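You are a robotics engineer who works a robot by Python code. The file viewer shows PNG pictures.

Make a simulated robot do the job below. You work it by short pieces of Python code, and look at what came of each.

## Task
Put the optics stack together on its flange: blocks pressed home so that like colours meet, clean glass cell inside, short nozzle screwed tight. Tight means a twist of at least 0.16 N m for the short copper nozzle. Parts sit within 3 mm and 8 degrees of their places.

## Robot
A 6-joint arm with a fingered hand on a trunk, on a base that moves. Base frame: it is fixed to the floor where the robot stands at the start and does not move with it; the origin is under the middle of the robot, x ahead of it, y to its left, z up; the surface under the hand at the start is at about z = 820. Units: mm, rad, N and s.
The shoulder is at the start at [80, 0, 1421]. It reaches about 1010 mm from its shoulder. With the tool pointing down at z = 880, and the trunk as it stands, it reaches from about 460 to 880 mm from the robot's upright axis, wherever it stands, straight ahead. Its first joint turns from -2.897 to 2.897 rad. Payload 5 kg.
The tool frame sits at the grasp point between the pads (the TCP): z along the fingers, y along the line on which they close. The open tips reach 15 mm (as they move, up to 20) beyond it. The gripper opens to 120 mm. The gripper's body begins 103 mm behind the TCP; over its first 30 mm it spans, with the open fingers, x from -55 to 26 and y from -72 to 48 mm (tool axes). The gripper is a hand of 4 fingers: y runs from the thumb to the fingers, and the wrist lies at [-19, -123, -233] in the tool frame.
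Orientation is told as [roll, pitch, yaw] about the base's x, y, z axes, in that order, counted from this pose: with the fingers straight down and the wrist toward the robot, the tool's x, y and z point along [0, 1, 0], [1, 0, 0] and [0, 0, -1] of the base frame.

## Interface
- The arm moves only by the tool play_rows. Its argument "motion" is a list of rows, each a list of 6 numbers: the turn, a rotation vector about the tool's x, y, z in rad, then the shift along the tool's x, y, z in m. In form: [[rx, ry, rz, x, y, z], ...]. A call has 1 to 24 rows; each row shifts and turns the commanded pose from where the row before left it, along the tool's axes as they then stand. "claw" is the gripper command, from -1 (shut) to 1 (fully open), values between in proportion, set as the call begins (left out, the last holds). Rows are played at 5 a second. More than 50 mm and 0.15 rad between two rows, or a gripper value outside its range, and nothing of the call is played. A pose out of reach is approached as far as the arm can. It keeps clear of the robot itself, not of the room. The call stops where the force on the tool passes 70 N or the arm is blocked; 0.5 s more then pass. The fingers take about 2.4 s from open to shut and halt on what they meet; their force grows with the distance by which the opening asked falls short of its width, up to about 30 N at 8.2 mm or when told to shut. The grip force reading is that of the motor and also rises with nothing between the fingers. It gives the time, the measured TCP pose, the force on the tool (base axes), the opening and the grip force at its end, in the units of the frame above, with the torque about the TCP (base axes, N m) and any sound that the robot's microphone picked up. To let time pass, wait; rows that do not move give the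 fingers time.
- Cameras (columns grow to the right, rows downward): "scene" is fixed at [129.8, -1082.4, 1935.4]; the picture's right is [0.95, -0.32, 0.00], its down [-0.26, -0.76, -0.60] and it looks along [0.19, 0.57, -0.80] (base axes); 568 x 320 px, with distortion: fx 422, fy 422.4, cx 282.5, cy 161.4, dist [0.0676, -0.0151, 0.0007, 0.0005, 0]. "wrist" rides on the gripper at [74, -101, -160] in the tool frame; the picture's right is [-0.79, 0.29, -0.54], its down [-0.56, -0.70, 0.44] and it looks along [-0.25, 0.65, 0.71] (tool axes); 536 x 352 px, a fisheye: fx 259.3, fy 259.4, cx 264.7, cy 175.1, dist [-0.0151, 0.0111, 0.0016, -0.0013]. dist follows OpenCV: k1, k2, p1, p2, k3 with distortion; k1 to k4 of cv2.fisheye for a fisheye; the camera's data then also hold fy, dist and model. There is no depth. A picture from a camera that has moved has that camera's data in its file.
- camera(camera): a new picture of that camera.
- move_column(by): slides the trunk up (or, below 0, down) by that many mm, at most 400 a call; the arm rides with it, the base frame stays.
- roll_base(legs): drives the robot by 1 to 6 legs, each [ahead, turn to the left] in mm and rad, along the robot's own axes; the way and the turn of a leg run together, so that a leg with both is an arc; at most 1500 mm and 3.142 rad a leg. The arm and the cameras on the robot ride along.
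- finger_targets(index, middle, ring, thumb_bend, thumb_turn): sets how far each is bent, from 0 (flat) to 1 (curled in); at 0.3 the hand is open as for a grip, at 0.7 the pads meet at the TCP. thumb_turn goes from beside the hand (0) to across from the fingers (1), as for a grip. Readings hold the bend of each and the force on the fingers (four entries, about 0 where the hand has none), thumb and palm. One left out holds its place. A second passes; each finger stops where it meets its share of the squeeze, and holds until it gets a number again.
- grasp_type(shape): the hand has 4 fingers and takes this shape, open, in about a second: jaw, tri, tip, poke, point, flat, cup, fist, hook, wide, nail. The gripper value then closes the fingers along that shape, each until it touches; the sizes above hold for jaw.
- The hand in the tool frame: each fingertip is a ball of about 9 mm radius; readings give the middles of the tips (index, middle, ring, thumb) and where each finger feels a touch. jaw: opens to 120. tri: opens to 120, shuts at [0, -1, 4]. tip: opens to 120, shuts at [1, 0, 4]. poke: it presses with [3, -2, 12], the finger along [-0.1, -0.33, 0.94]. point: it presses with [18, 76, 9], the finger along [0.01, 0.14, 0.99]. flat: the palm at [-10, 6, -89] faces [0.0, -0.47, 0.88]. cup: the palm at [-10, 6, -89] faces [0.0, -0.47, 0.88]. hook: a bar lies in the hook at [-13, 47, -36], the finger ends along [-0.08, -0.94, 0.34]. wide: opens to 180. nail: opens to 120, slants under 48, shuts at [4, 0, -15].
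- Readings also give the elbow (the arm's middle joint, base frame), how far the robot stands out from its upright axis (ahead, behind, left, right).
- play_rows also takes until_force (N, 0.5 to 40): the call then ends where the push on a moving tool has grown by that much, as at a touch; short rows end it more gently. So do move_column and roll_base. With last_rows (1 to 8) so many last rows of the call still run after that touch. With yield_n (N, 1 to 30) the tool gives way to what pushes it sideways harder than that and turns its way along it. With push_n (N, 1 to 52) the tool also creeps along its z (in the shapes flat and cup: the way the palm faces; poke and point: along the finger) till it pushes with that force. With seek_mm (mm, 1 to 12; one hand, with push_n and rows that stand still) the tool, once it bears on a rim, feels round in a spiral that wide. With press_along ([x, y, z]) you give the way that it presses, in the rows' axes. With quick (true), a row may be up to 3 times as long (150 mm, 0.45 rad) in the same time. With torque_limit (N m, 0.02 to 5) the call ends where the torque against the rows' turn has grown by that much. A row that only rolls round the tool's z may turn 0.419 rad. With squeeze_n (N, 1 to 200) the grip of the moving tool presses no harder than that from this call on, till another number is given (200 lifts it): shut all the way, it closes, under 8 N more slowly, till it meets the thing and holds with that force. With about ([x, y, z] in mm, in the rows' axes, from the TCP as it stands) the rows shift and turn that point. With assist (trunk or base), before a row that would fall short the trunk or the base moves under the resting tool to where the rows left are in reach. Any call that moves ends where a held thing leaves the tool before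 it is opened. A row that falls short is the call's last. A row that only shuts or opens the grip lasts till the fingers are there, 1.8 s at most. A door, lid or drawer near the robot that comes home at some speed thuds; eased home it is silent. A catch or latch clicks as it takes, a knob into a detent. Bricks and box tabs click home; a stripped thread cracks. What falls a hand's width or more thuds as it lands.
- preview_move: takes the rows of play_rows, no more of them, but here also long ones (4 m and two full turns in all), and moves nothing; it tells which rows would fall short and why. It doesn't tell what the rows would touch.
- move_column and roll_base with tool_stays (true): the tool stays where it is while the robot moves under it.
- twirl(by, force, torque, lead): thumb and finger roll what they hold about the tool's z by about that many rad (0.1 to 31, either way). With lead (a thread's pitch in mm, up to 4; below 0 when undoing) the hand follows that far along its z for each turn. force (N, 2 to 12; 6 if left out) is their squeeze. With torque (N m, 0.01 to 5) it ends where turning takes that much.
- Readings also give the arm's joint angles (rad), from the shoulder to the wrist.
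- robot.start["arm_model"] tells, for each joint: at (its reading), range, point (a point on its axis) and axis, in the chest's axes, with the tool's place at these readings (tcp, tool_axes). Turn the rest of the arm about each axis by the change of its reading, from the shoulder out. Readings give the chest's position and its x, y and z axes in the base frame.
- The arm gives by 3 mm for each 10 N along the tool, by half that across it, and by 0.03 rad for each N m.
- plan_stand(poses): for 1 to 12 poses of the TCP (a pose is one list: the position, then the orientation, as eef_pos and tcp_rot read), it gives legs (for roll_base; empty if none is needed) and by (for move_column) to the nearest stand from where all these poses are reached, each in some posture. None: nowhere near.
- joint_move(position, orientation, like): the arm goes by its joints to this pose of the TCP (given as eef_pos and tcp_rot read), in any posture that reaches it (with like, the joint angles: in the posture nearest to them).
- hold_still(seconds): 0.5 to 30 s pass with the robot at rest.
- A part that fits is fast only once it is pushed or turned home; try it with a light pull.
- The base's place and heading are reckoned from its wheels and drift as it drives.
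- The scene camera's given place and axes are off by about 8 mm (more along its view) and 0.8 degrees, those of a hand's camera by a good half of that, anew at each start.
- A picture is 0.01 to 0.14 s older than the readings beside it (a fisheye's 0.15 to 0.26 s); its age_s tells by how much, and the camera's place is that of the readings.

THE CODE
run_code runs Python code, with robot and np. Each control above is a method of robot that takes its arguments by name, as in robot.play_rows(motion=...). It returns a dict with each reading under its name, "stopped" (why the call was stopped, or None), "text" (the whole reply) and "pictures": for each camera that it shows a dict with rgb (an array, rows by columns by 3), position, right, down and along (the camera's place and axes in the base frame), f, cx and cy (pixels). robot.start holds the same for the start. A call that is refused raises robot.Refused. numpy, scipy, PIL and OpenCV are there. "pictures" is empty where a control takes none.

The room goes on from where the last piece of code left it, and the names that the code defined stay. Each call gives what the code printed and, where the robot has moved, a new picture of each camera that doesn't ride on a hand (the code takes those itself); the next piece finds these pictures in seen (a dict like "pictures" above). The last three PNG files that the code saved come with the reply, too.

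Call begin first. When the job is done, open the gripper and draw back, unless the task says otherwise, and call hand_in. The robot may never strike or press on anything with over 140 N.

Request:
begin()

```text
The code runs in /workdir/runs/start0.
clock: 0.0
eef_pos: [710.4, -74.7, 1032.1]
tcp_rot: [0.0, 0.001, 0.001]
contact_force: [-0.2, 0.2, 1.0]
torque: [0.0, 0.0, -0.01]
finger_gap: 119.6
grip_force: 0.0
shape: jaw
bend: [0.3, 0.3, 0.3, 0.3, 0.97]
finger forces: [0.0, 0.0, 0.0, 0.0, 0.1, 0.1]
fingertips: [[8.4, 68.4, 3.6], [-13.6, 69.3, 4.2], [-35.7, 69.6, -0.4], [-0.8, -69.0, 2.6]]
joint angles: [0.183, 0.497, 0.0, 1.756, 0.11, -1.614, -0.143]
elbow: [306.3, -43.2, 1081.8]
trunk travel left (down, up): [-700.0, 140.0]
robot x, y, heading: [2.4, -0.7, 0.004]
stands out: [803.0, 296.0, 338.0, 338.0]
chest position: [-1.2, 0.8, 1420.7]
chest axes: [[1.0, 0.0, -0.0001], [0.0, 1.0, 0.0], [0.0001, 0.0, 1.0]]
at 0 s; pictures: scene
```

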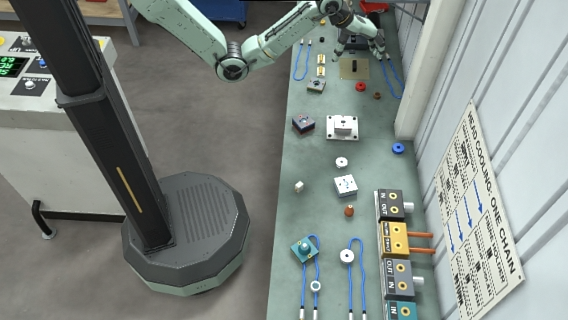

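```python
import numpy as np, cv2
from PIL import Image
print(robot.start.keys())
print(robot.start['text'])
print(robot.start['arm_model'])
s=robot.camera(camera='scene'); w=robot.camera(camera='wrist')
print(s['text']); print(w['text'])
S=s['pictures']['scene']; W=w['pictures']['wrist']
print({k:v for k,v in W.items() if k!='rgb'})
print({k:v for k,v in S.items() if k!='rgb'})
def save(a,name,k=2):
    Image.fromarray(np.asarray(a).astype(np.uint8)).resize((int(a.shape[1]*k),int(a.shape[0]*k)),Image.BICUBIC).save(name)
save(S['rgb'][:, 260:470],'s.png',4)
save(W['rgb'],'w.png',2)
```

```text
dict_keys(['stopped', 'text', 'clock', 'eef_pos', 'tcp_rot', 'contact_force', 'torque', 'finger_gap', 'grip_force', 'shape', 'bend', 'finger forces', 'fingertips', 'joint angles', 'elbow', 'trunk travel left (down, up)', 'robot x, y, heading', 'stands out', 'chest position', 'chest axes', 'pictures', 'arm_model'])
clock: 0.0
eef_pos: [710.4, -74.7, 1032.1]
tcp_rot: [0.0, 0.001, 0.001]
contact_force: [-0.2, 0.2, 1.0]
torque: [0.0, 0.0, -0.01]
finger_gap: 119.6
grip_force: 0.0
shape: jaw
bend: [0.3, 0.3, 0.3, 0.3, 0.97]
finger forces: [0.0, 0.0, 0.0, 0.0, 0.1, 0.1]
fingertips: [[8.4, 68.4, 3.6], [-13.6, 69.3, 4.2], [-35.7, 69.6, -0.4], [-0.8, -69.0, 2.6]]
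joint angles: [0.183, 0.497, 0.0, 1.756, 0.11, -1.614, -0.143]
elbow: [306.3, -43.2, 1081.8]
trunk travel left (down, up): [-700.0, 140.0]
robot x, y, heading: [2.4, -0.7, 0.004]
stands out: [803.0, 296.0, 338.0, 338.0]
chest position: [-1.2, 0.8, 1420.7]
chest axes: [[1.0, 0.0, -0.0001], [0.0, 1.0, 0.0], [0.0001, 0.0, 1.0]]
{'at': [0.18396, 0.4969, 0.0, 1.7558, 0.1103, -1.61478, -0.14259], 'range': [[-2.86234, 2.86234], [-1.15192, 2.16421], [0.0, 0.0], [0.03491, 2.56563], [-2.86234, 2.86234], [-2.00713, 2.00713], [-3.00197, 3.00197]], 'point': [[79.9, 0.0, 105.1], [79.9, 0.0, 0.1], [137.1, -10.6, -107.3], [304.1, -41.7, -339.3], [411.1, -61.6, -300.8], [587.6, -94.4, -155.1], [629.7, -94.4, -211.0]], 'axis': [[0.0001, 0.0, -1.0], [-0.1829, -0.9831, 0.0], [0.0, 0.0, 0.0], [-0.1829, -0.9831, 0.0], [0.7632, -0.142, 0.6303], [-0.1135, -0.9899, -0.0854], [0.6019, -0.0001, -0.7986]], 'slides': [False, False, False, False, False, False, False], 'tcp': [710.5, -75.0, -388.1], 'tool_axes': [[0.0001, 1.0, -0.0001], [1.0, -0.0001, 0.0001], [0.0001, -0.0001, -1.0]]}
taken
taken
{'position': array([ 6.0930e+02, -5.0000e-01,  1.1926e+03]), 'right': array([ 0.2885, -0.7895,  0.5418]), 'down': array([-0.6999, -0.56  , -0.4433]), 'along': array([ 0.6534, -0.2513, -0.7141]), 'f': 259.3, 'cx': 264.7, 'cy': 175.1, 'fy': 259.4, 'dist': array([-0.0151,  0.0111,  0.0016, -0.0013]), 'model': 'fisheye', 'age_s': 0.241}
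{'position': array([  129.8, -1082.4,  1935.4]), 'right': array([ 0.9474, -0.32  ,  0.    ]), 'down': array([-0.2554, -0.7563, -0.6023]), 'along': array([ 0.1927,  0.5707, -0.7982]), 'f': 422.0, 'cx': 282.5, 'cy': 161.4, 'fy': 422.4, 'dist': array([ 0.0676, -0.0151,  0.0007,  0.0005,  0.    ]), 'model': 'radial', 'age_s': 0.121}
at 0 s; pictures: s.png, w.png
```

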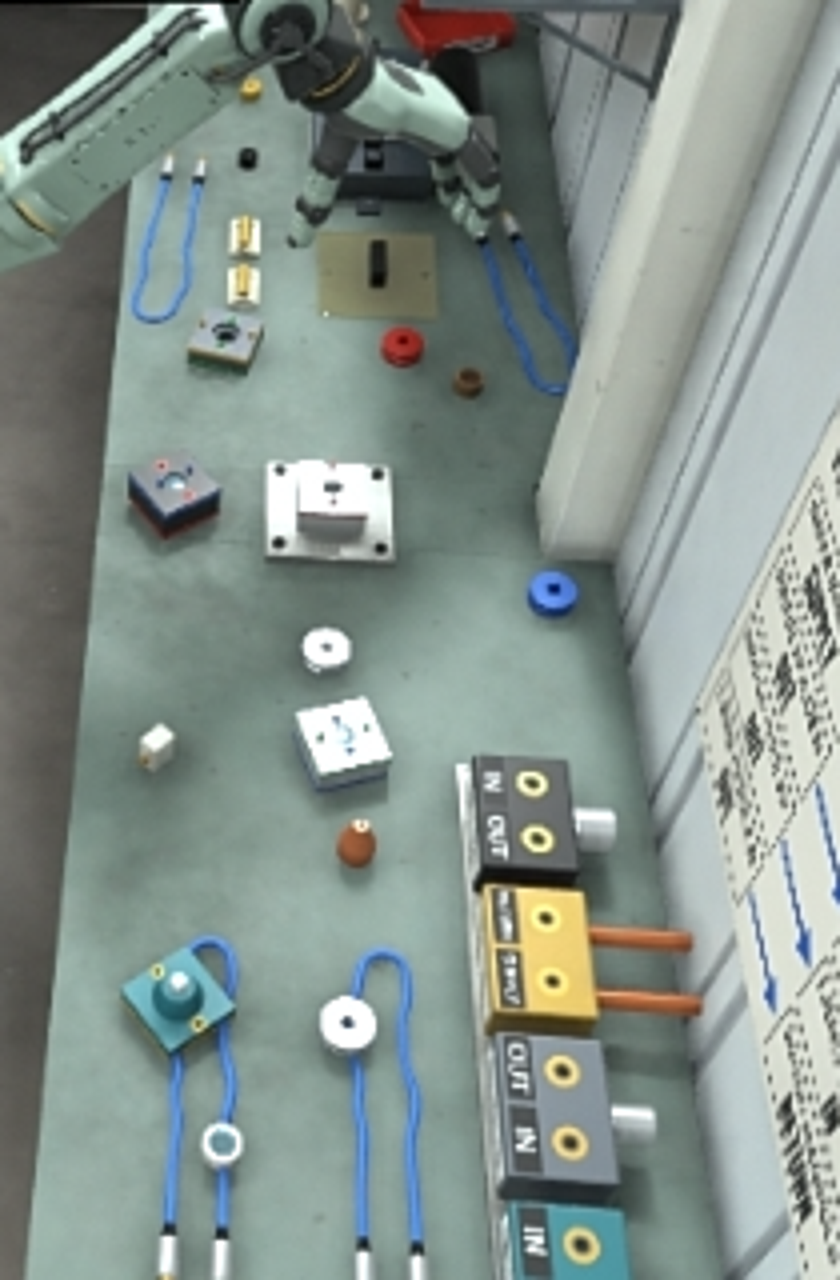

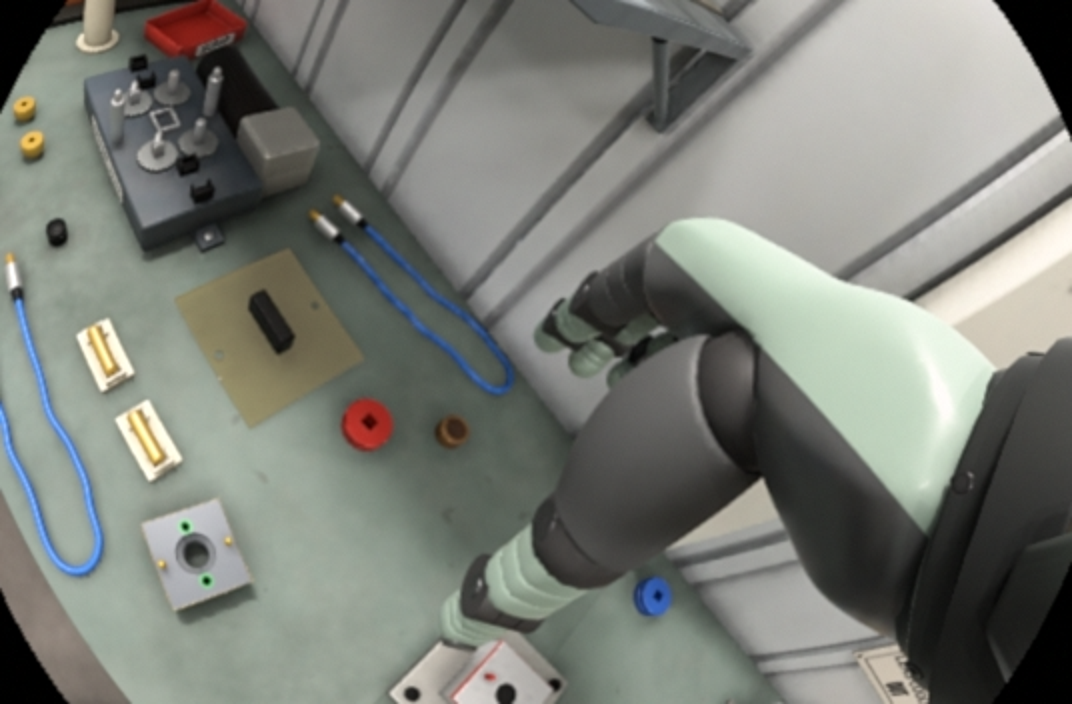

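```python
from scipy.spatial.transform import Rotation as Ro
def ray(P,u,v):
    K=np.array([[P['f'],0,P['cx']],[0,P.get('fy',P['f']),P['cy']],[0,0,1.]])
    pt=np.array([[[u,v]]],float)
    if P['model']=='fisheye': n=cv2.fisheye.undistortPoints(pt,K,np.array(P['dist'],float))[0,0]
    else: n=cv2.undistortPoints(pt,K,np.array(P['dist'],float))[0,0]
    d=n[0]*np.array(P['right'])+n[1]*np.array(P['down'])+np.array(P['along'])
    return d/np.linalg.norm(d)
def onz(P,u,v,z):
    d=ray(P,u,v); o=np.array(P['position']); return o+d*(z-o[2])/d[2]
def proj(P,X):
    X=np.atleast_2d(np.array(X,float))-np.array(P['position'])
    c=np.stack([X@P['right'],X@P['down'],X@P['along']],1)
    if P['model']=='fisheye':
        r=np.hypot(c[:,0],c[:,1]); th=np.arctan2(r,c[:,2]); k=P['dist']
        td=th*(1+k[0]*th**2+k[1]*th**4+k[2]*th**6+k[3]*th**8)
        s=td/np.maximum(r,1e-9)
        return np.stack([P['cx']+P['f']*c[:,0]*s,P['cy']+P['fy']*c[:,1]*s],1)
    K=np.array([[P['f'],0,P['cx']],[0,P['fy'],P['cy']],[0,0,1.]])
    return cv2.projectPoints(c,np.zeros(3),np.zeros(3),K,np.array(P['dist'],float))[0][:,0]
for n,(u,v) in dict(flange=(333,490),grey=(226,335),dark=(175,480),white=(343,735),teal=(178,997),cellA=(326,648),cellB=(348,1022),cellC=(222,1143),red=(403,343),blue=(552,590),short=(468,380),long=(357,843),small=(157,745)).items():
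    print(n,onz(S,260+u/4-.5,v/4-.5,840).round())
for n,(u,v) in dict(flange=(506,694),grey=(195,552),red=(368,422),blue=(655,596),short=(453,430)).items():
    print(n,onz(W,u/2,v/2,840).round())
```

```text
flange [ 649. -203.  840.]
grey [632.  10. 840.]
dark [ 522. -148.  840.]
white [ 553. -443.  840.]
teal [ 353. -609.  840.]
cellA [ 574. -360.  840.]
cellB [ 458. -664.  840.]
cellC [ 344. -716.  840.]
red [784. -54. 840.]
blue [ 775. -365.  840.]
short [ 820. -118.  840.]
long [ 523. -535.  840.]
small [ 412. -405.  840.]
flange [ 638. -210.  840.]
grey [630.  29. 840.]
red [779. -29. 840.]
blue [ 769. -334.  840.]
short [814. -90. 840.]
at 0 s; pictures: none, as the robot has not moved
```

```python
R0=np.array([[0,1,0],[1,0,0],[0,0,-1.]]).T
def Rof(rpy): return Ro.from_euler('xyz',rpy).as_matrix()@R0
def rpyof(R): return Ro.from_matrix(R@R0.T).as_euler('xyz')
st={'r':robot.start}
def upd(r):
    st['r']=r; return r
def pose():
    r=st['r']; return np.array(r['eef_pos'],float),Rof(r['tcp_rot'])
def brief(r=None):
    r=r or st['r']
    print('t',r['clock'],'pos',r['eef_pos'],'rot',r['tcp_rot'],'F',r['contact_force'],'T',r['torque'],'gap',r['finger_gap'],'grip',r['grip_force'],'stop',r['stopped'])
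def mkrows(p0,Ra,p1,Rb,step=40,astep=0.12,n=None):
    rv=Ro.from_matrix(Ra.T@Rb).as_rotvec()
    if n is None: n=max(1,int(np.ceil(max(np.linalg.norm(p1-p0)/step,np.linalg.norm(rv)/astep))))
    rows=[];R=Ra.copy()
    for i in range(n):
        d=R.T@((p1-p0)/n)/1000
        rows.append([*(rv/n),*d]); R=R@Ro.from_rotvec(rv/n).as_matrix()
    return [[float(x) for x in r] for r in rows]
def go(p=None,R=None,step=40,astep=0.12,v=True,**kw):
    p0,Ra=pose()
    p=p0 if p is None else np.array(p,float); R=Ra if R is None else (np.array(R) if np.shape(R)==(3,3) else Rof(R))
    rows=mkrows(p0,Ra,p,R,step,astep)
    for i in range(0,len(rows),24):
        r=upd(robot.play_rows(motion=rows[i:i+24],**kw))
        if r['stopped']: break
    if v: brief()
    return r
def prev(p,R):
    p0,Ra=pose(); R=(np.array(R) if np.shape(R)==(3,3) else Rof(R))
    rows=mkrows(p0,Ra,np.array(p,float),R,n=8)
    print(robot.preview_move(motion=rows)['text'])
pics={}
def shot(name=None,k=2,wait=True):
    if wait: upd(robot.hold_still(seconds=0.5))
    P=robot.camera(camera='wrist')['pictures']['wrist']
    P['tp'],P['tR']=pose()
    if name: pics[name]=P; save(P['rgb'],name+'.png',k)
    return P
for n,(u,v) in dict(p1=(540,555),p2=(612,565),p3=(540,490),w1=(700,1280),e1=(135,160),e2=(25,1280),man=(460,765),man2=(480,1200)).items():
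    print(n,onz(S,260+u/4-.5,v/4-.5,820).round())
prev([600,-280,1040],[0,0,0])
prev([560,-330,1040],[0,0,-0.35])
```

```text
p1 [ 796. -314.  820.]
p2 [ 848. -343.  820.]
p3 [ 831. -246.  820.]
w1 [ 605. -886.  820.]
e1 [647. 309. 820.]
e2 [ 196. -752.  820.]
man [ 635. -486.  820.]
man2 [ 495. -798.  820.]
every row is in reach
fingertips at the last pose, as now bent (base frame): [[668.0, -273.0, 1037.0], [669.0, -295.0, 1036.0], [669.0, -317.0, 1041.0], [531.0, -280.0, 1038.0]]
every row is in reach
fingertips at the last pose, as now bent (base frame): [[627.0, -346.0, 1037.0], [620.0, -367.0, 1036.0], [612.0, -388.0, 1041.0], [495.0, -306.0, 1038.0]]
at 0 s; pictures: scene
```

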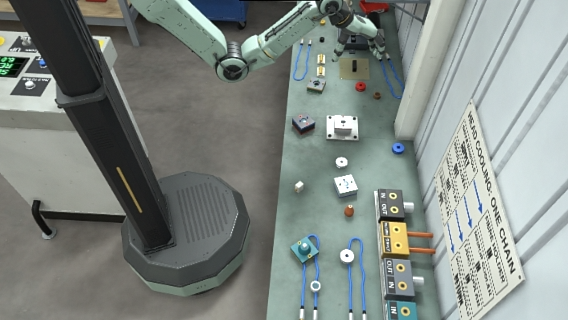

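```python
CT=np.array([74,-101,-160.])
def camgo(c,rpy,**kw):
    R=Rof(rpy); p=np.array(c,float)-R@CT
    print('tcp target',p.round())
    return go(p,R,**kw)
R=Rof([0,0.35,-0.4]); print(R[:,2], R@CT)
prev(np.array([570,-170,1110])-R@CT,R)
camgo([570,-170,1110],[0,0.35,-0.4])
P=shot('v1',2)
print(st['r']['joint angles'])
```

```text
[-0.3158298   0.1335307  -0.93937271] [ -8.03745144  83.74030766 184.93231261]
every row is in reach
fingertips at the last pose, as now bent (base frame): [[639.0, -271.0, 898.0], [631.0, -291.0, 897.0], [624.0, -312.0, 902.0], [518.0, -228.0, 947.0]]
tcp target [ 578. -254.  925.]
t 2.0 pos [579.2, -254.6, 922.8] rot [0.004, 0.352, -0.403] F [0.2, 0.7, 0.4] T [-0.03, 0.02, 0.01] gap 119.6 grip 0.0 stop None
[0.515, 0.431, 0.0, 1.602, 0.037, -1.74, -0.099]
at 3 s; pictures: scene, v1.png
```

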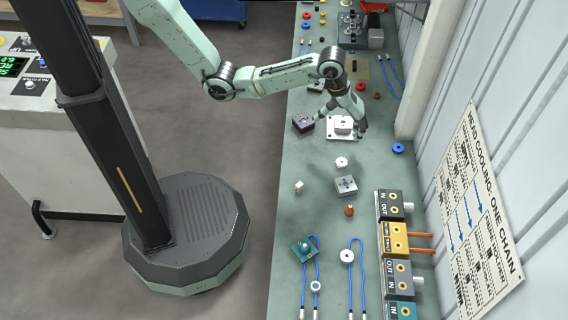

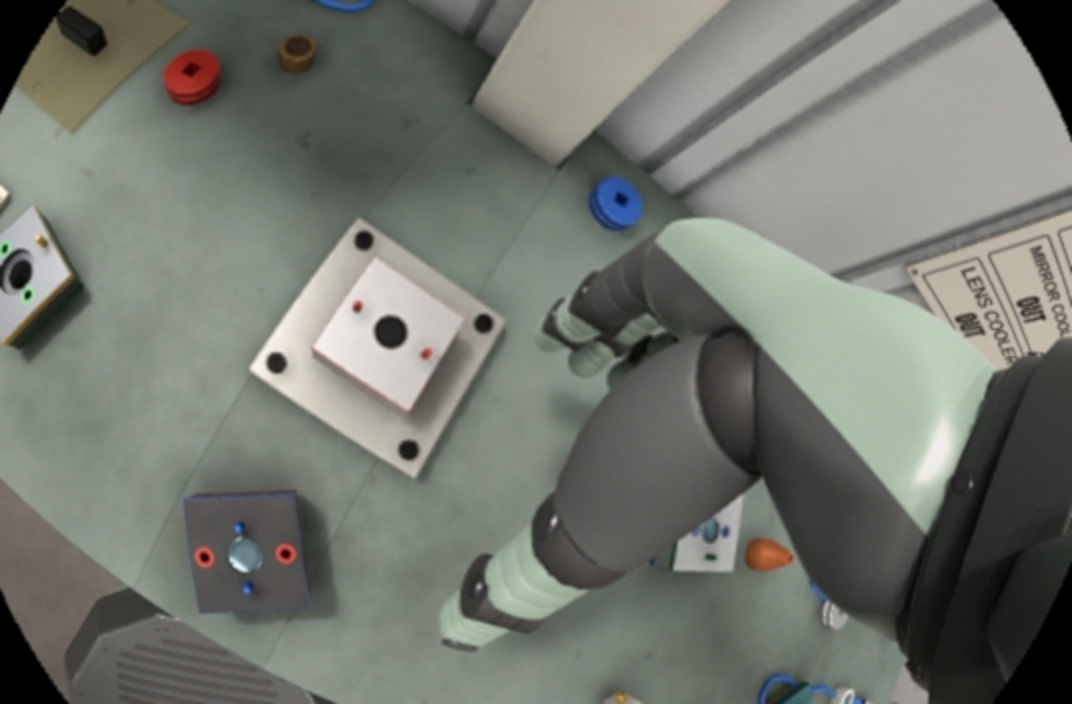

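```python
def crop(P,X,half,name=None,k=8):
    u,v=proj(P,X)[0]; u0=int(round(u))-half; v0=int(round(v))-half
    im=Image.fromarray(P['rgb']).crop((u0,v0,u0+2*half,v0+2*half)).resize((2*half*k,2*half*k),Image.BICUBIC)
    if name: im.save(name)
    return im,(u0,v0)
def ortho(P,c,half,z,s=6,yaw=0):
    # top view: up = +x, left = +y
    n=int(2*half*s); a=(np.arange(n)+.5)/s-half
    A,B=np.meshgrid(a,a)
    ca,sa=np.cos(yaw),np.sin(yaw)
    lx,ly=-B,-A
    X=np.stack([c[0]+ca*lx-sa*ly,c[1]+sa*lx+ca*ly,np.full_like(A,z)],-1).reshape(-1,3)
    uv=proj(P,X).reshape(n,n,2).astype(np.float32)
    return cv2.remap(P['rgb'],uv[...,0],uv[...,1],cv2.INTER_CUBIC)
camgo([490,-400,1120],[0,0.35,-0.4])
P=shot('v2',2)
camgo([380,-600,1120],[0,0.35,-0.7])
P=shot('v3',2)
```

```text
tcp target [ 498. -484.  935.]
t 4.5 pos [496.5, -483.1, 937.6] rot [-0.003, 0.346, -0.401] F [0.2, 0.2, -0.2] T [0.01, 0.02, 0.03] gap 119.6 grip 0.0 stop None
tcp target [ 363. -682.  935.]
t 7.8 pos [362.3, -681.9, 937.3] rot [-0.006, 0.353, -0.698] F [0.9, -0.4, 0.4] T [0.03, -0.02, 0.0] gap 119.6 grip 0.1 stop None
at 8 s; pictures: scene, v2.png, v3.png
```

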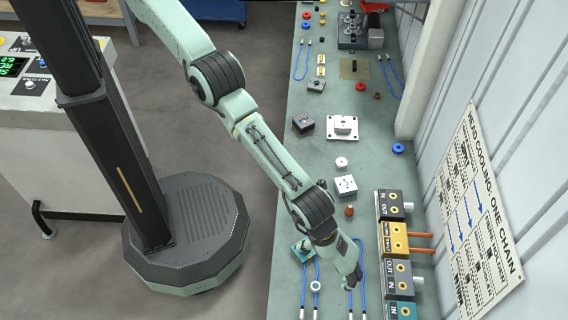

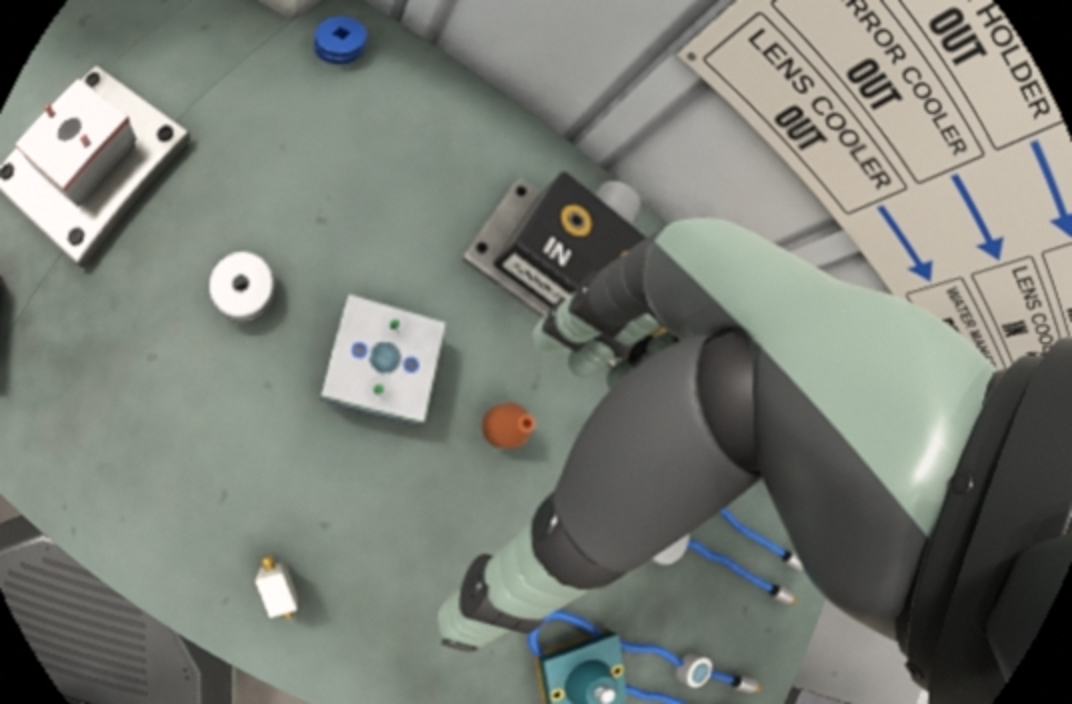

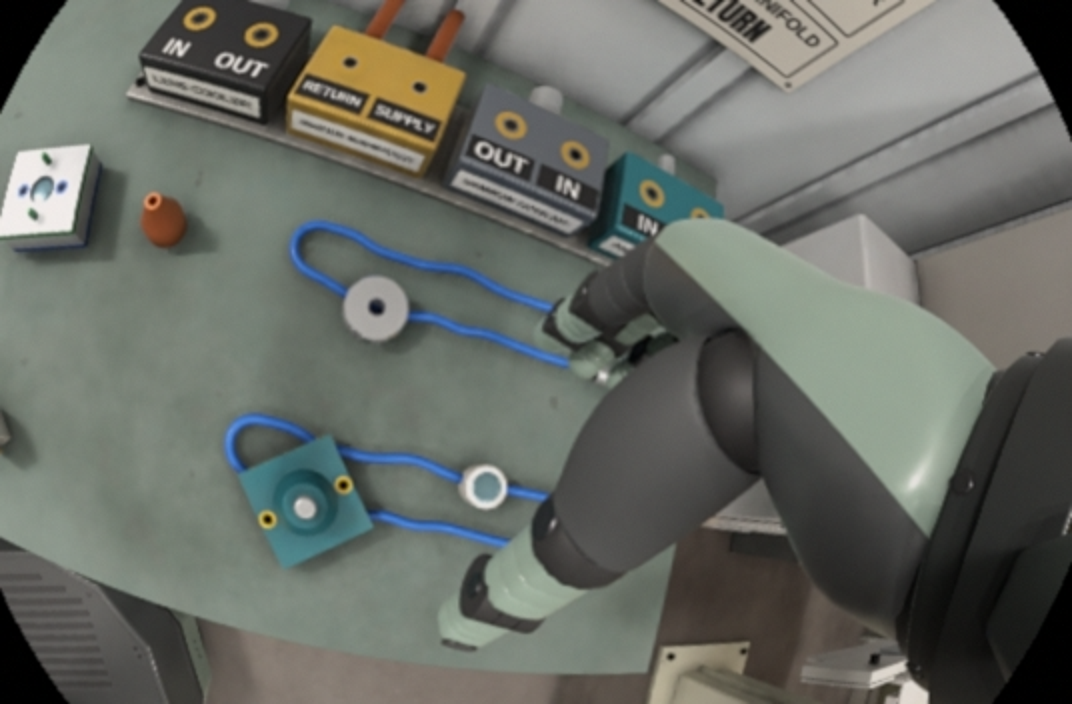

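```python
def tile(ims,name,cols=None):
    ims=[np.array(i) for i in ims]; cols=cols or len(ims)
    h=max(i.shape[0] for i in ims); w=max(i.shape[1] for i in ims); rows=(len(ims)+cols-1)//cols
    o=np.zeros((rows*h,cols*w,3),np.uint8)
    for k,i in enumerate(ims): o[(k//cols)*h:(k//cols)*h+i.shape[0],(k%cols)*w:(k%cols)*w+i.shape[1]]=i
    Image.fromarray(o).save(name)
def cr(P,u,v,half,k=8):
    return Image.fromarray(P['rgb']).crop((u-half,v-half,u+half,v+half)).resize((2*half*k,2*half*k),Image.BICUBIC)
tile([cr(pics['v3'],152,250,40,6),cr(pics['v3'],242,243,24,10),cr(pics['v3'],82,108,24,10),cr(pics['v2'],254,212,24,10),cr(pics['v1'],148,27,24,10),cr(W,226,215,24,10)],'a.png',3)
S2=seen['scene']
save(S2['rgb'][0:150,280:420],'b.png',7)
```

```text
at 8 s; pictures: a.png, b.png
```

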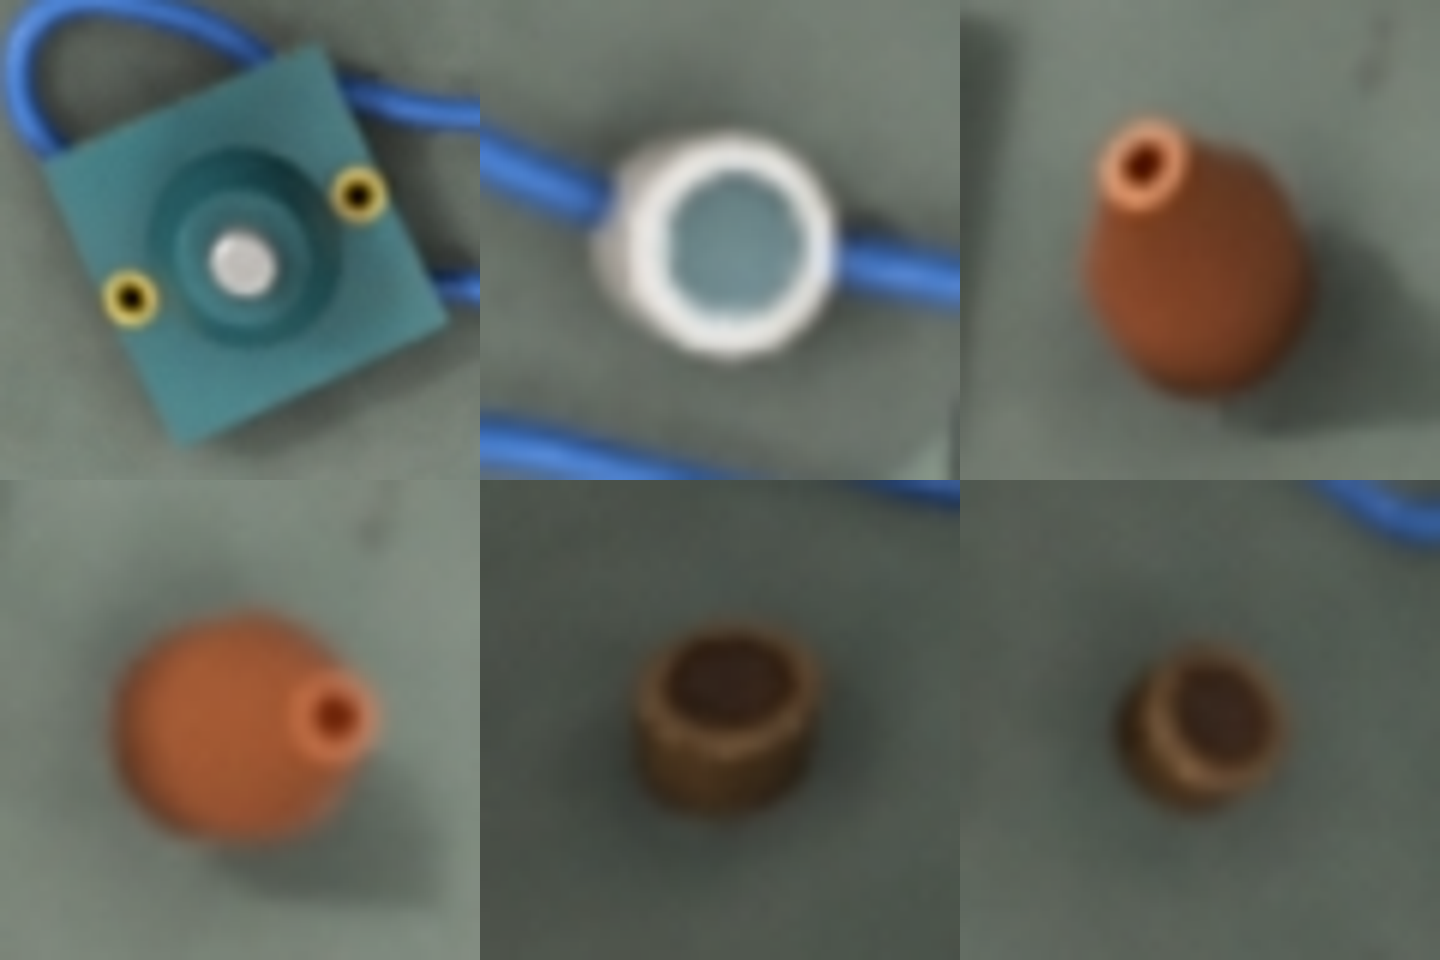

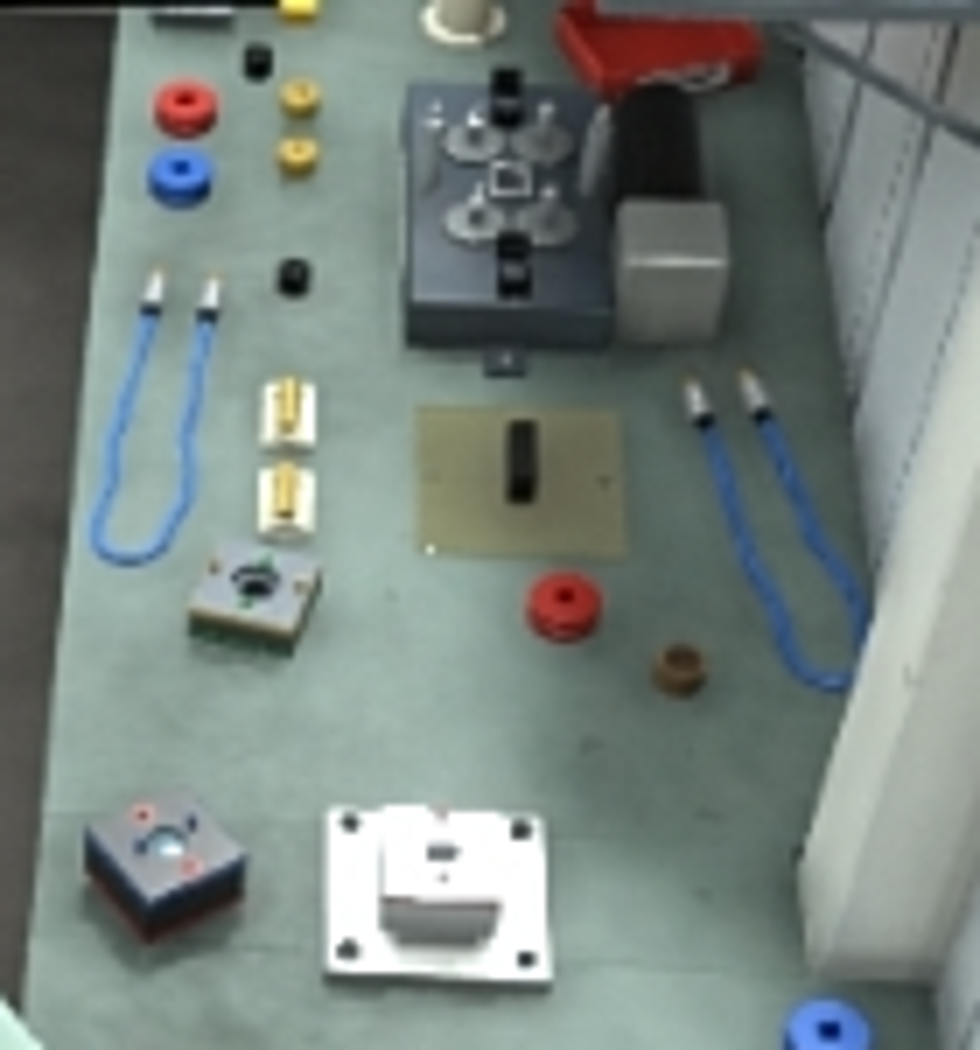

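```python
Wr=np.array(W['right']);Wd=np.array(W['down']);Wa=np.array(W['along'])
_R=Rof(robot.start['tcp_rot'])
CR=_R.T@np.stack([Wr,Wd,Wa],1); print(CR.T, _R.T@(np.array(W['position'])-np.array(robot.start['eef_pos'])))
CT=_R.T@(np.array(W['position'])-np.array(robot.start['eef_pos']))
def look(X,px,rpy,zmin,name,**kw):
    # put X at pixel px, lowest fingertip middle at zmin
    R=Rof(rpy); Pd=dict(W); Pd['right'],Pd['down'],Pd['along']=(R@CR).T
    d=ray(Pd,*px); tips=np.array(st['r']['fingertips'])
    zt=zmin-(tips@R.T)[:,2].min(); zc=zt+(R@CT)[2]
    c=np.array(X,float)+d*(zc-X[2])/d[2]
    p=c-R@CT
    go(p,R,**kw); return shot(name,2)
look([350,-650,845],(160,210),[0,0.1,-1.0],915,'t1')
look([350,-650,845],(170,150),[0,0.1,-1.7],915,'t2')
look([350,-650,845],(170,150),[0,0.1,-0.3],915,'t3')
```

```text
[[-0.78978811  0.28716841 -0.54208744]
 [-0.55929982 -0.700016    0.44400024]
 [-0.25195327  0.65386215  0.71344649]] [  74.30106288 -101.18619892 -160.39889402]
t 8.9 pos [357.5, -686.1, 935.2] rot [-0.001, 0.334, -0.72] F [-0.4, -0.2, -0.2] T [0.0, 0.0, -0.01] gap 119.6 grip 0.0 stop None
t 9.7 pos [357.3, -686.9, 936.0] rot [-0.001, 0.335, -0.728] F [-1.1, -0.9, -0.3] T [-0.01, 0.01, 0.01] gap 119.6 grip 0.1 stop None
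t 11.5 pos [302.8, -713.4, 931.4] rot [0.008, 0.194, -0.466] F [0.0, -0.5, -0.5] T [0.04, -0.03, 0.01] gap 119.6 grip 0.0 stop None
at 12 s; pictures: scene, t1.png, t2.png, t3.png
```

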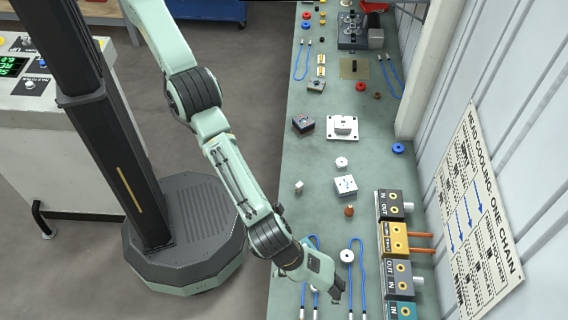

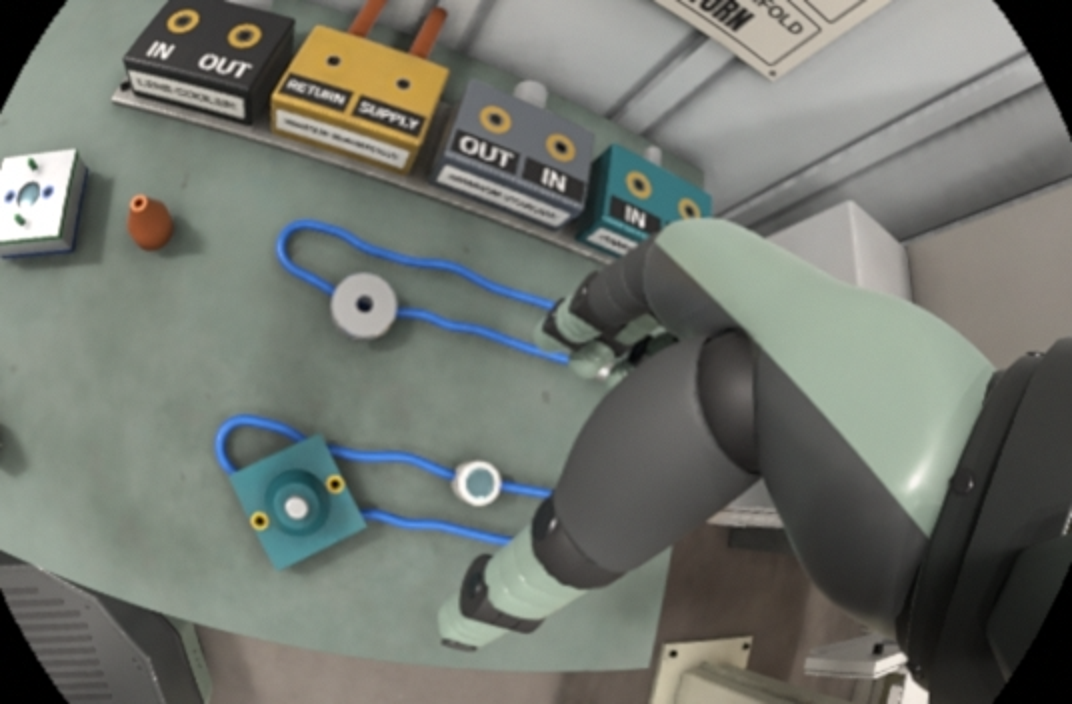

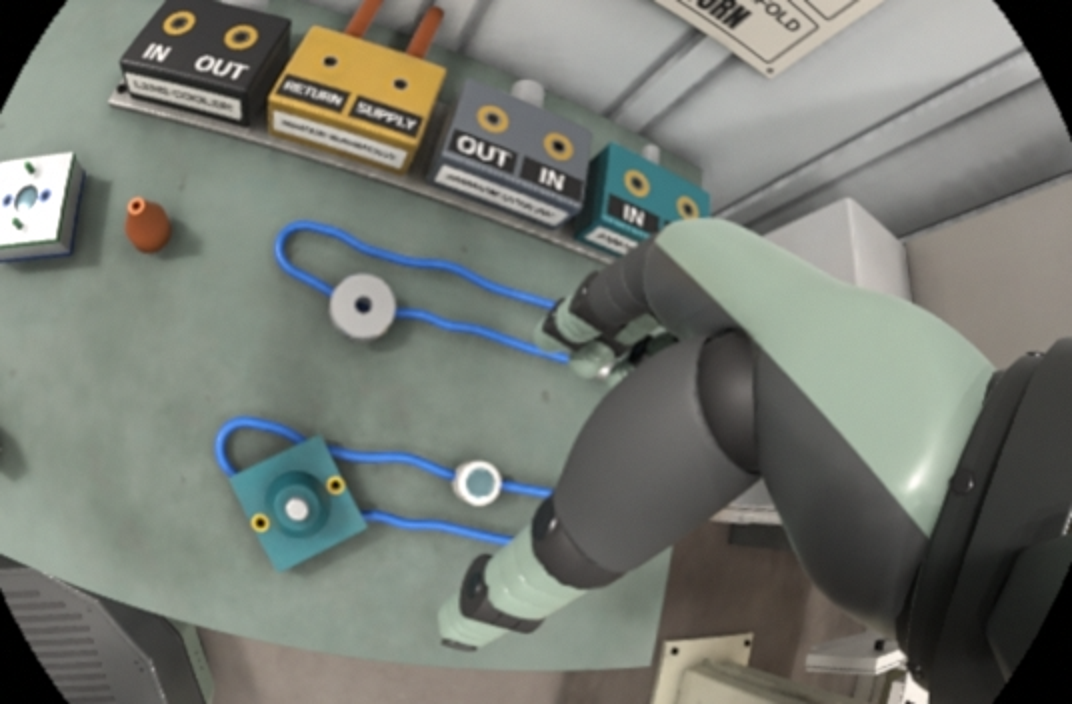

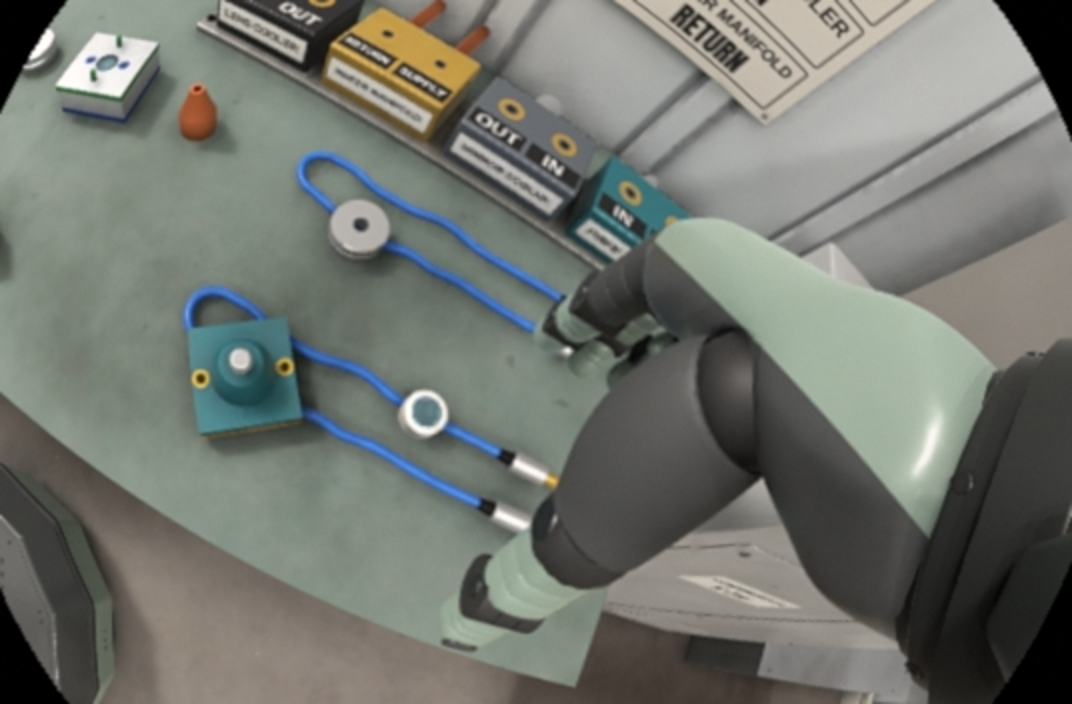

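```python
print(st['r']['text'])
prev([240,-720,925],[0,0.1,-1.0])
prev([345,-716,835],[0,0,-1.0])
prev([353,-609,835],[0,0,-0.6])
print(robot.plan_stand(poses=[[345,-716,835,0,0,-1.0],[353,-609,835,0,0,-0.6],[640,-205,860,0,0,-0.4],[640,-205,1020,0,0,-0.4],[630,29,835,0,0,-0.4]])['text'])
```

```text
clock: 12.0
eef_pos: [302.6, -713.4, 931.3]
tcp_rot: [0.008, 0.194, -0.466]
contact_force: [0.3, 0.5, 0.9]
mean force: [0.09, -0.15, 0.11]
torque: [-0.03, -0.03, -0.01]
finger_gap: 119.6
grip_force: 0.1
shape: jaw
bend: [0.3, 0.3, 0.3, 0.3, 0.97]
finger forces: [0.1, 0.0, 0.0, 0.0, 0.0, 0.0]
fingertips: [[8.4, 68.4, 3.6], [-13.6, 69.3, 4.2], [-35.7, 69.6, -0.4], [-0.5, -70.2, 1.6]]
joint angles: [1.367, 1.159, 0.0, 0.199, 0.398, -1.105, -1.031]
elbow: [158.5, -379.3, 1292.7]
trunk travel left (down, up): [-700.0, 140.0]
robot x, y, heading: [2.4, -0.7, 0.004]
stands out: [389.0, 296.0, 338.0, 797.0]
chest position: [-0.4, -1.7, 1420.9]
chest axes: [[1.0, 0.0, 0.0], [0.0, 1.0, 0.0003], [0.0, -0.0003, 1.0]]
every row is in reach
fingertips at the last pose, as now bent (base frame): [[283.0, -772.0, 912.0], [265.0, -785.0, 911.0], [247.0, -797.0, 916.0], [203.0, -661.0, 928.0]]
every row is in reach
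fingertips at the last pose, as now bent (base frame): [[389.0, -769.0, 829.0], [371.0, -781.0, 828.0], [352.0, -793.0, 833.0], [308.0, -657.0, 831.0]]
every row is in reach
fingertips at the last pose, as now bent (base frame): [[414.0, -641.0, 830.0], [403.0, -659.0, 828.0], [390.0, -677.0, 833.0], [296.0, -569.0, 832.0]]
legs: [[0.0, -1.107], [167.7, 0.0], [0.0, 1.107]]
by: 0.0
at 12 s; pictures: scene
```

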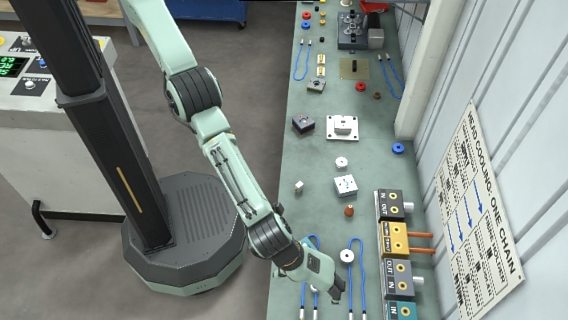

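```python
def go(p=None,R=None,step=40,astep=0.12,v=True,**kw):
    p0,Ra=pose()
    p=p0 if p is None else np.array(p,float); R=Ra if R is None else (np.array(R) if np.shape(R)==(3,3) else Rof(R))
    rows=mkrows(p0,Ra,p,R,step,astep)
    for i in range(0,len(rows),24):
        r=upd(robot.play_rows(motion=rows[i:i+24],**kw))
        if r['stopped']: break
    if v: brief()
    p1,R1=pose()
    if np.linalg.norm(p1-p)>5 and not r['stopped']: print('  SHORT by',(p-p1).round(1),[l for l in r['text'].split('\n') if ':' not in l or 'short' in l])
    snd=[l for l in r['text'].split('\n') if 'sound' in l.lower() or 'heard' in l.lower()]
    if snd: print('  ',snd)
    return r
def lookpose(X,px,rpy,zmin):
    R=Rof(rpy); Pd=dict(W); Pd['right'],Pd['down'],Pd['along']=(R@CR).T
    d=ray(Pd,*px); tips=np.array(st['r']['fingertips'])
    zt=zmin-(tips@R.T)[:,2].min(); zc=zt+(R@CT)[2]
    c=np.array(X,float)+d*(zc-X[2])/d[2]
    return c-R@CT,R
def look(X,px,rpy,zmin,name,**kw):
    p,R=lookpose(X,px,rpy,zmin)
    go(p,R,**kw); return shot(name,2)
go([450,-480,960],[0,0.1,-0.5])
look([553,-443,845],(150,230),[0,0.15,-0.6],915,'w1')
look([553,-443,845],(150,200),[0,0.1,0.1],915,'w2')
for rpy,px in [([0,0.1,0.4],(160,200)),([0,0.1,-0.4],(160,200)),([0,0.1,-1.2],(160,200))]:
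    p,R=lookpose([590,-180,850],px,rpy,920); print(p.round()); 
look([590,-180,850],(160,200),[0,0.1,0.3],920,'f1')
print(st['r']['joint angles'])
```

```text
t 14.9 pos [448.1, -480.2, 957.7] rot [0.001, 0.102, -0.501] F [0.3, 0.2, 1.3] T [0.01, 0.01, 0.04] gap 119.6 grip 0.0 stop None
t 16.0 pos [539.9, -522.8, 931.1] rot [0.004, 0.154, -0.597] F [-0.4, -0.4, 0.2] T [-0.02, 0.0, 0.01] gap 119.7 grip 0.2 stop None
t 18.2 pos [566.4, -533.3, 926.5] rot [-0.001, 0.1, 0.097] F [-0.2, -0.2, -0.5] T [0.01, 0.01, 0.02] gap 119.7 grip 0.0 stop None
[ 620. -256.  931.]
[ 556. -254.  931.]
[ 513. -208.  931.]
t 20.7 pos [606.0, -257.6, 929.1] rot [0.003, 0.104, 0.302] F [0.6, 0.9, -0.4] T [0.03, -0.04, -0.01] gap 119.7 grip 0.0 stop None
  SHORT by [ 6.  -1.1  2. ] []
[0.607, 0.443, 0.0, 1.557, 0.422, -1.641, -0.803]
at 21 s; pictures: scene, w1.png, w2.png, f1.png
```

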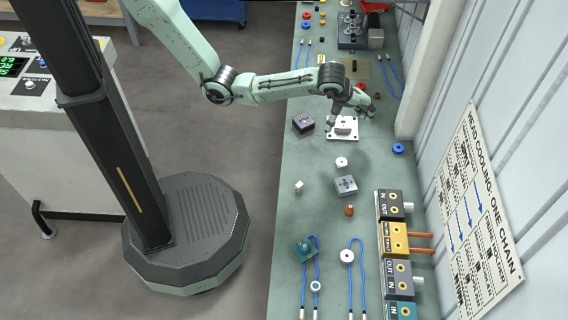

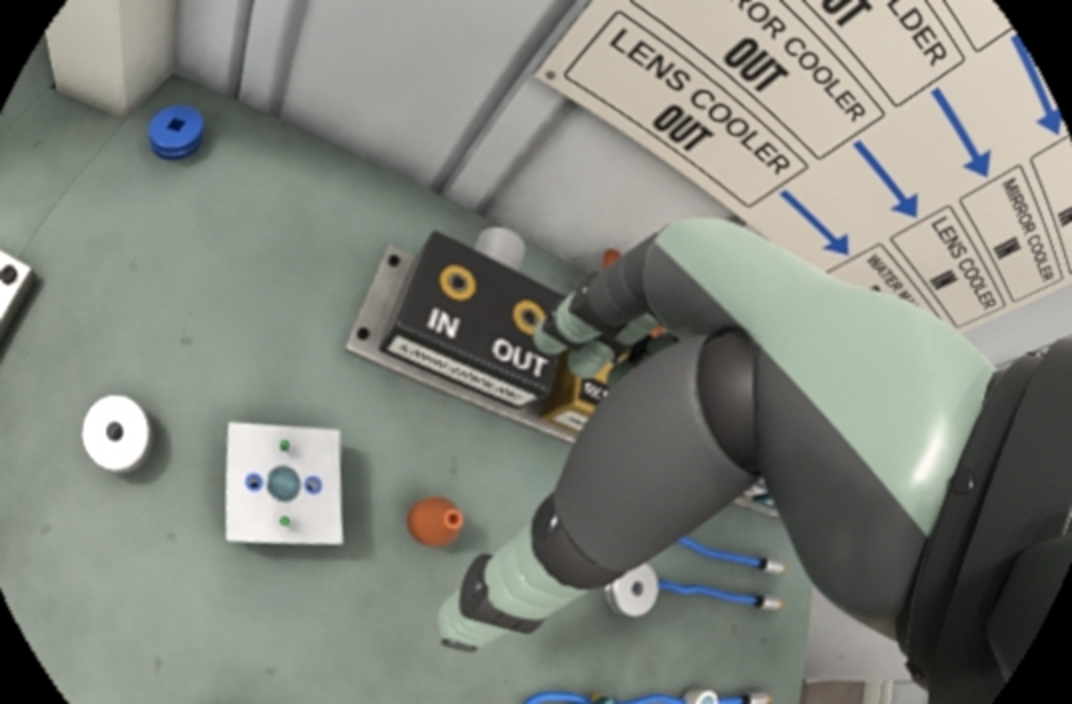

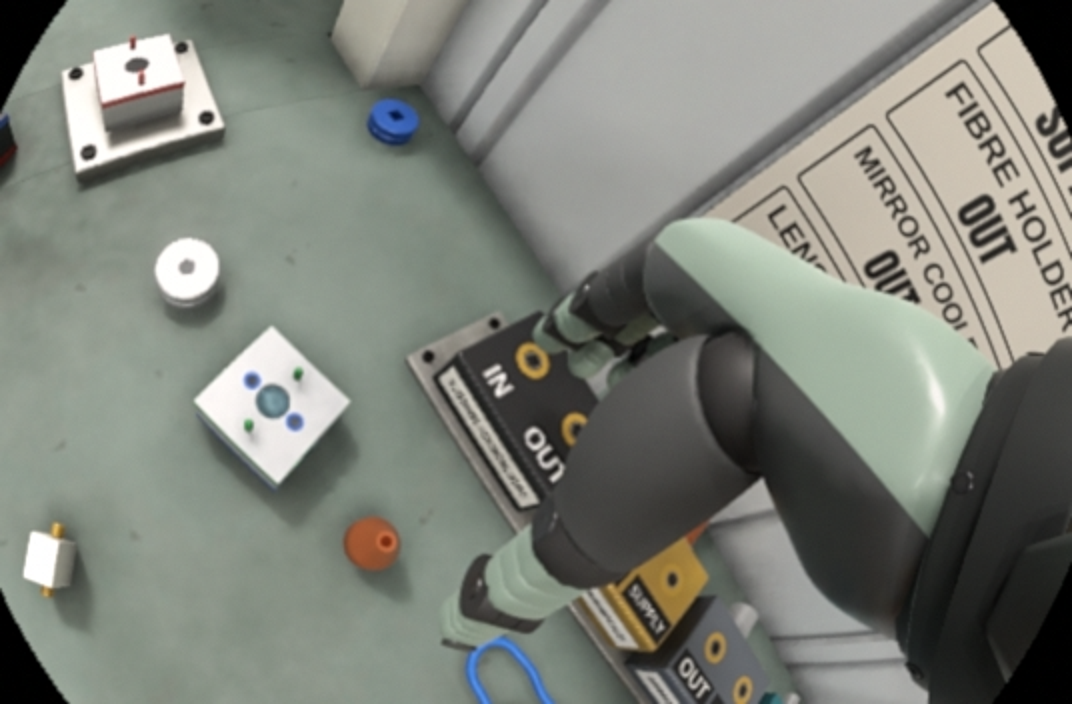

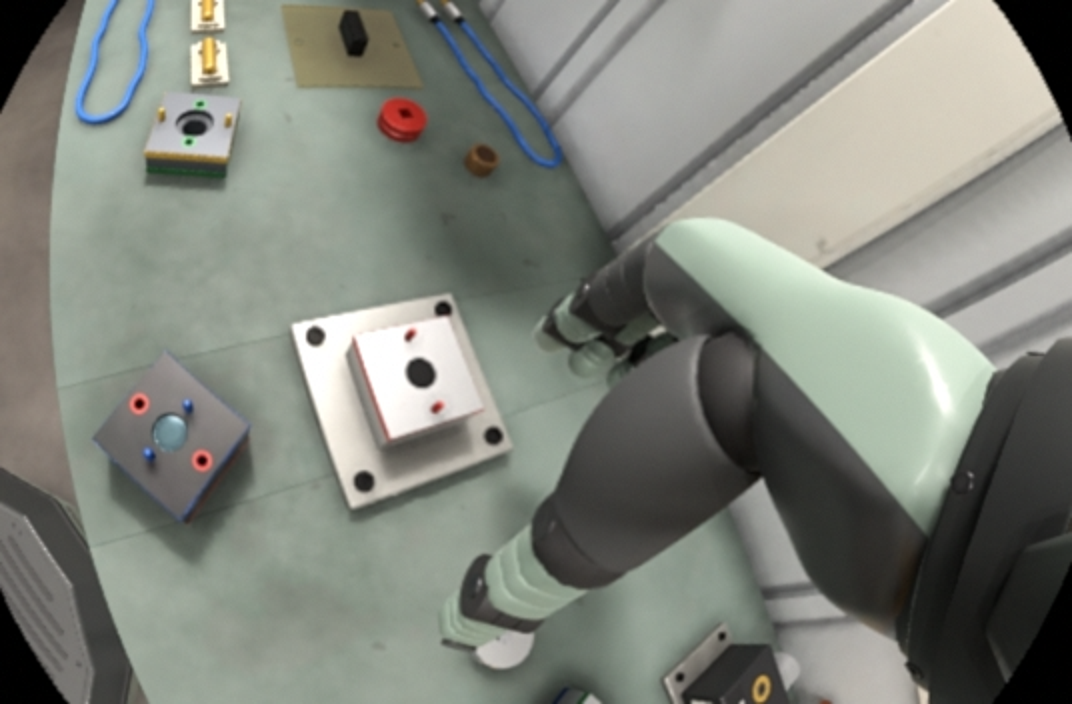

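```python
look([590,-180,850],(160,200),[0,0.1,-0.4],920,'f2')
look([590,-180,850],(170,200),[0,0.1,-1.2],920,'f3')
look([590,-180,850],(170,170),[0,0.1,-1.8],920,'f4')
print(st['r']['joint angles'])
```

```text
t 22.9 pos [561.6, -255.5, 931.6] rot [0.002, 0.092, -0.4] F [-0.6, 0.5, 0.3] T [-0.02, -0.05, 0.0] gap 119.7 grip 0.2 stop None
  SHORT by [-5.4  1.1 -0.5] []
t 25.3 pos [518.9, -198.3, 933.6] rot [0.001, 0.103, -1.201] F [0.0, -0.3, 0.0] T [0.0, 0.0, -0.01] gap 119.7 grip 0.0 stop None
t 27.0 pos [514.3, -146.3, 930.7] rot [0.007, 0.1, -1.628] F [-0.2, -0.2, 0.2] T [0.0, -0.02, -0.01] gap 119.7 grip 0.1 stop None
  SHORT by [-4.2 22.2  0.4] ['out of reach, approached as far as the arm can: row 4 (row 4: joint 5 at its end (1 is at the shoulder); short by 7.0 mm and 0.052 rad)']
[0.11, 0.182, 0.0, 1.948, -0.609, -2.009, 1.222]
at 27 s; pictures: scene, f2.png, f3.png, f4.png
```

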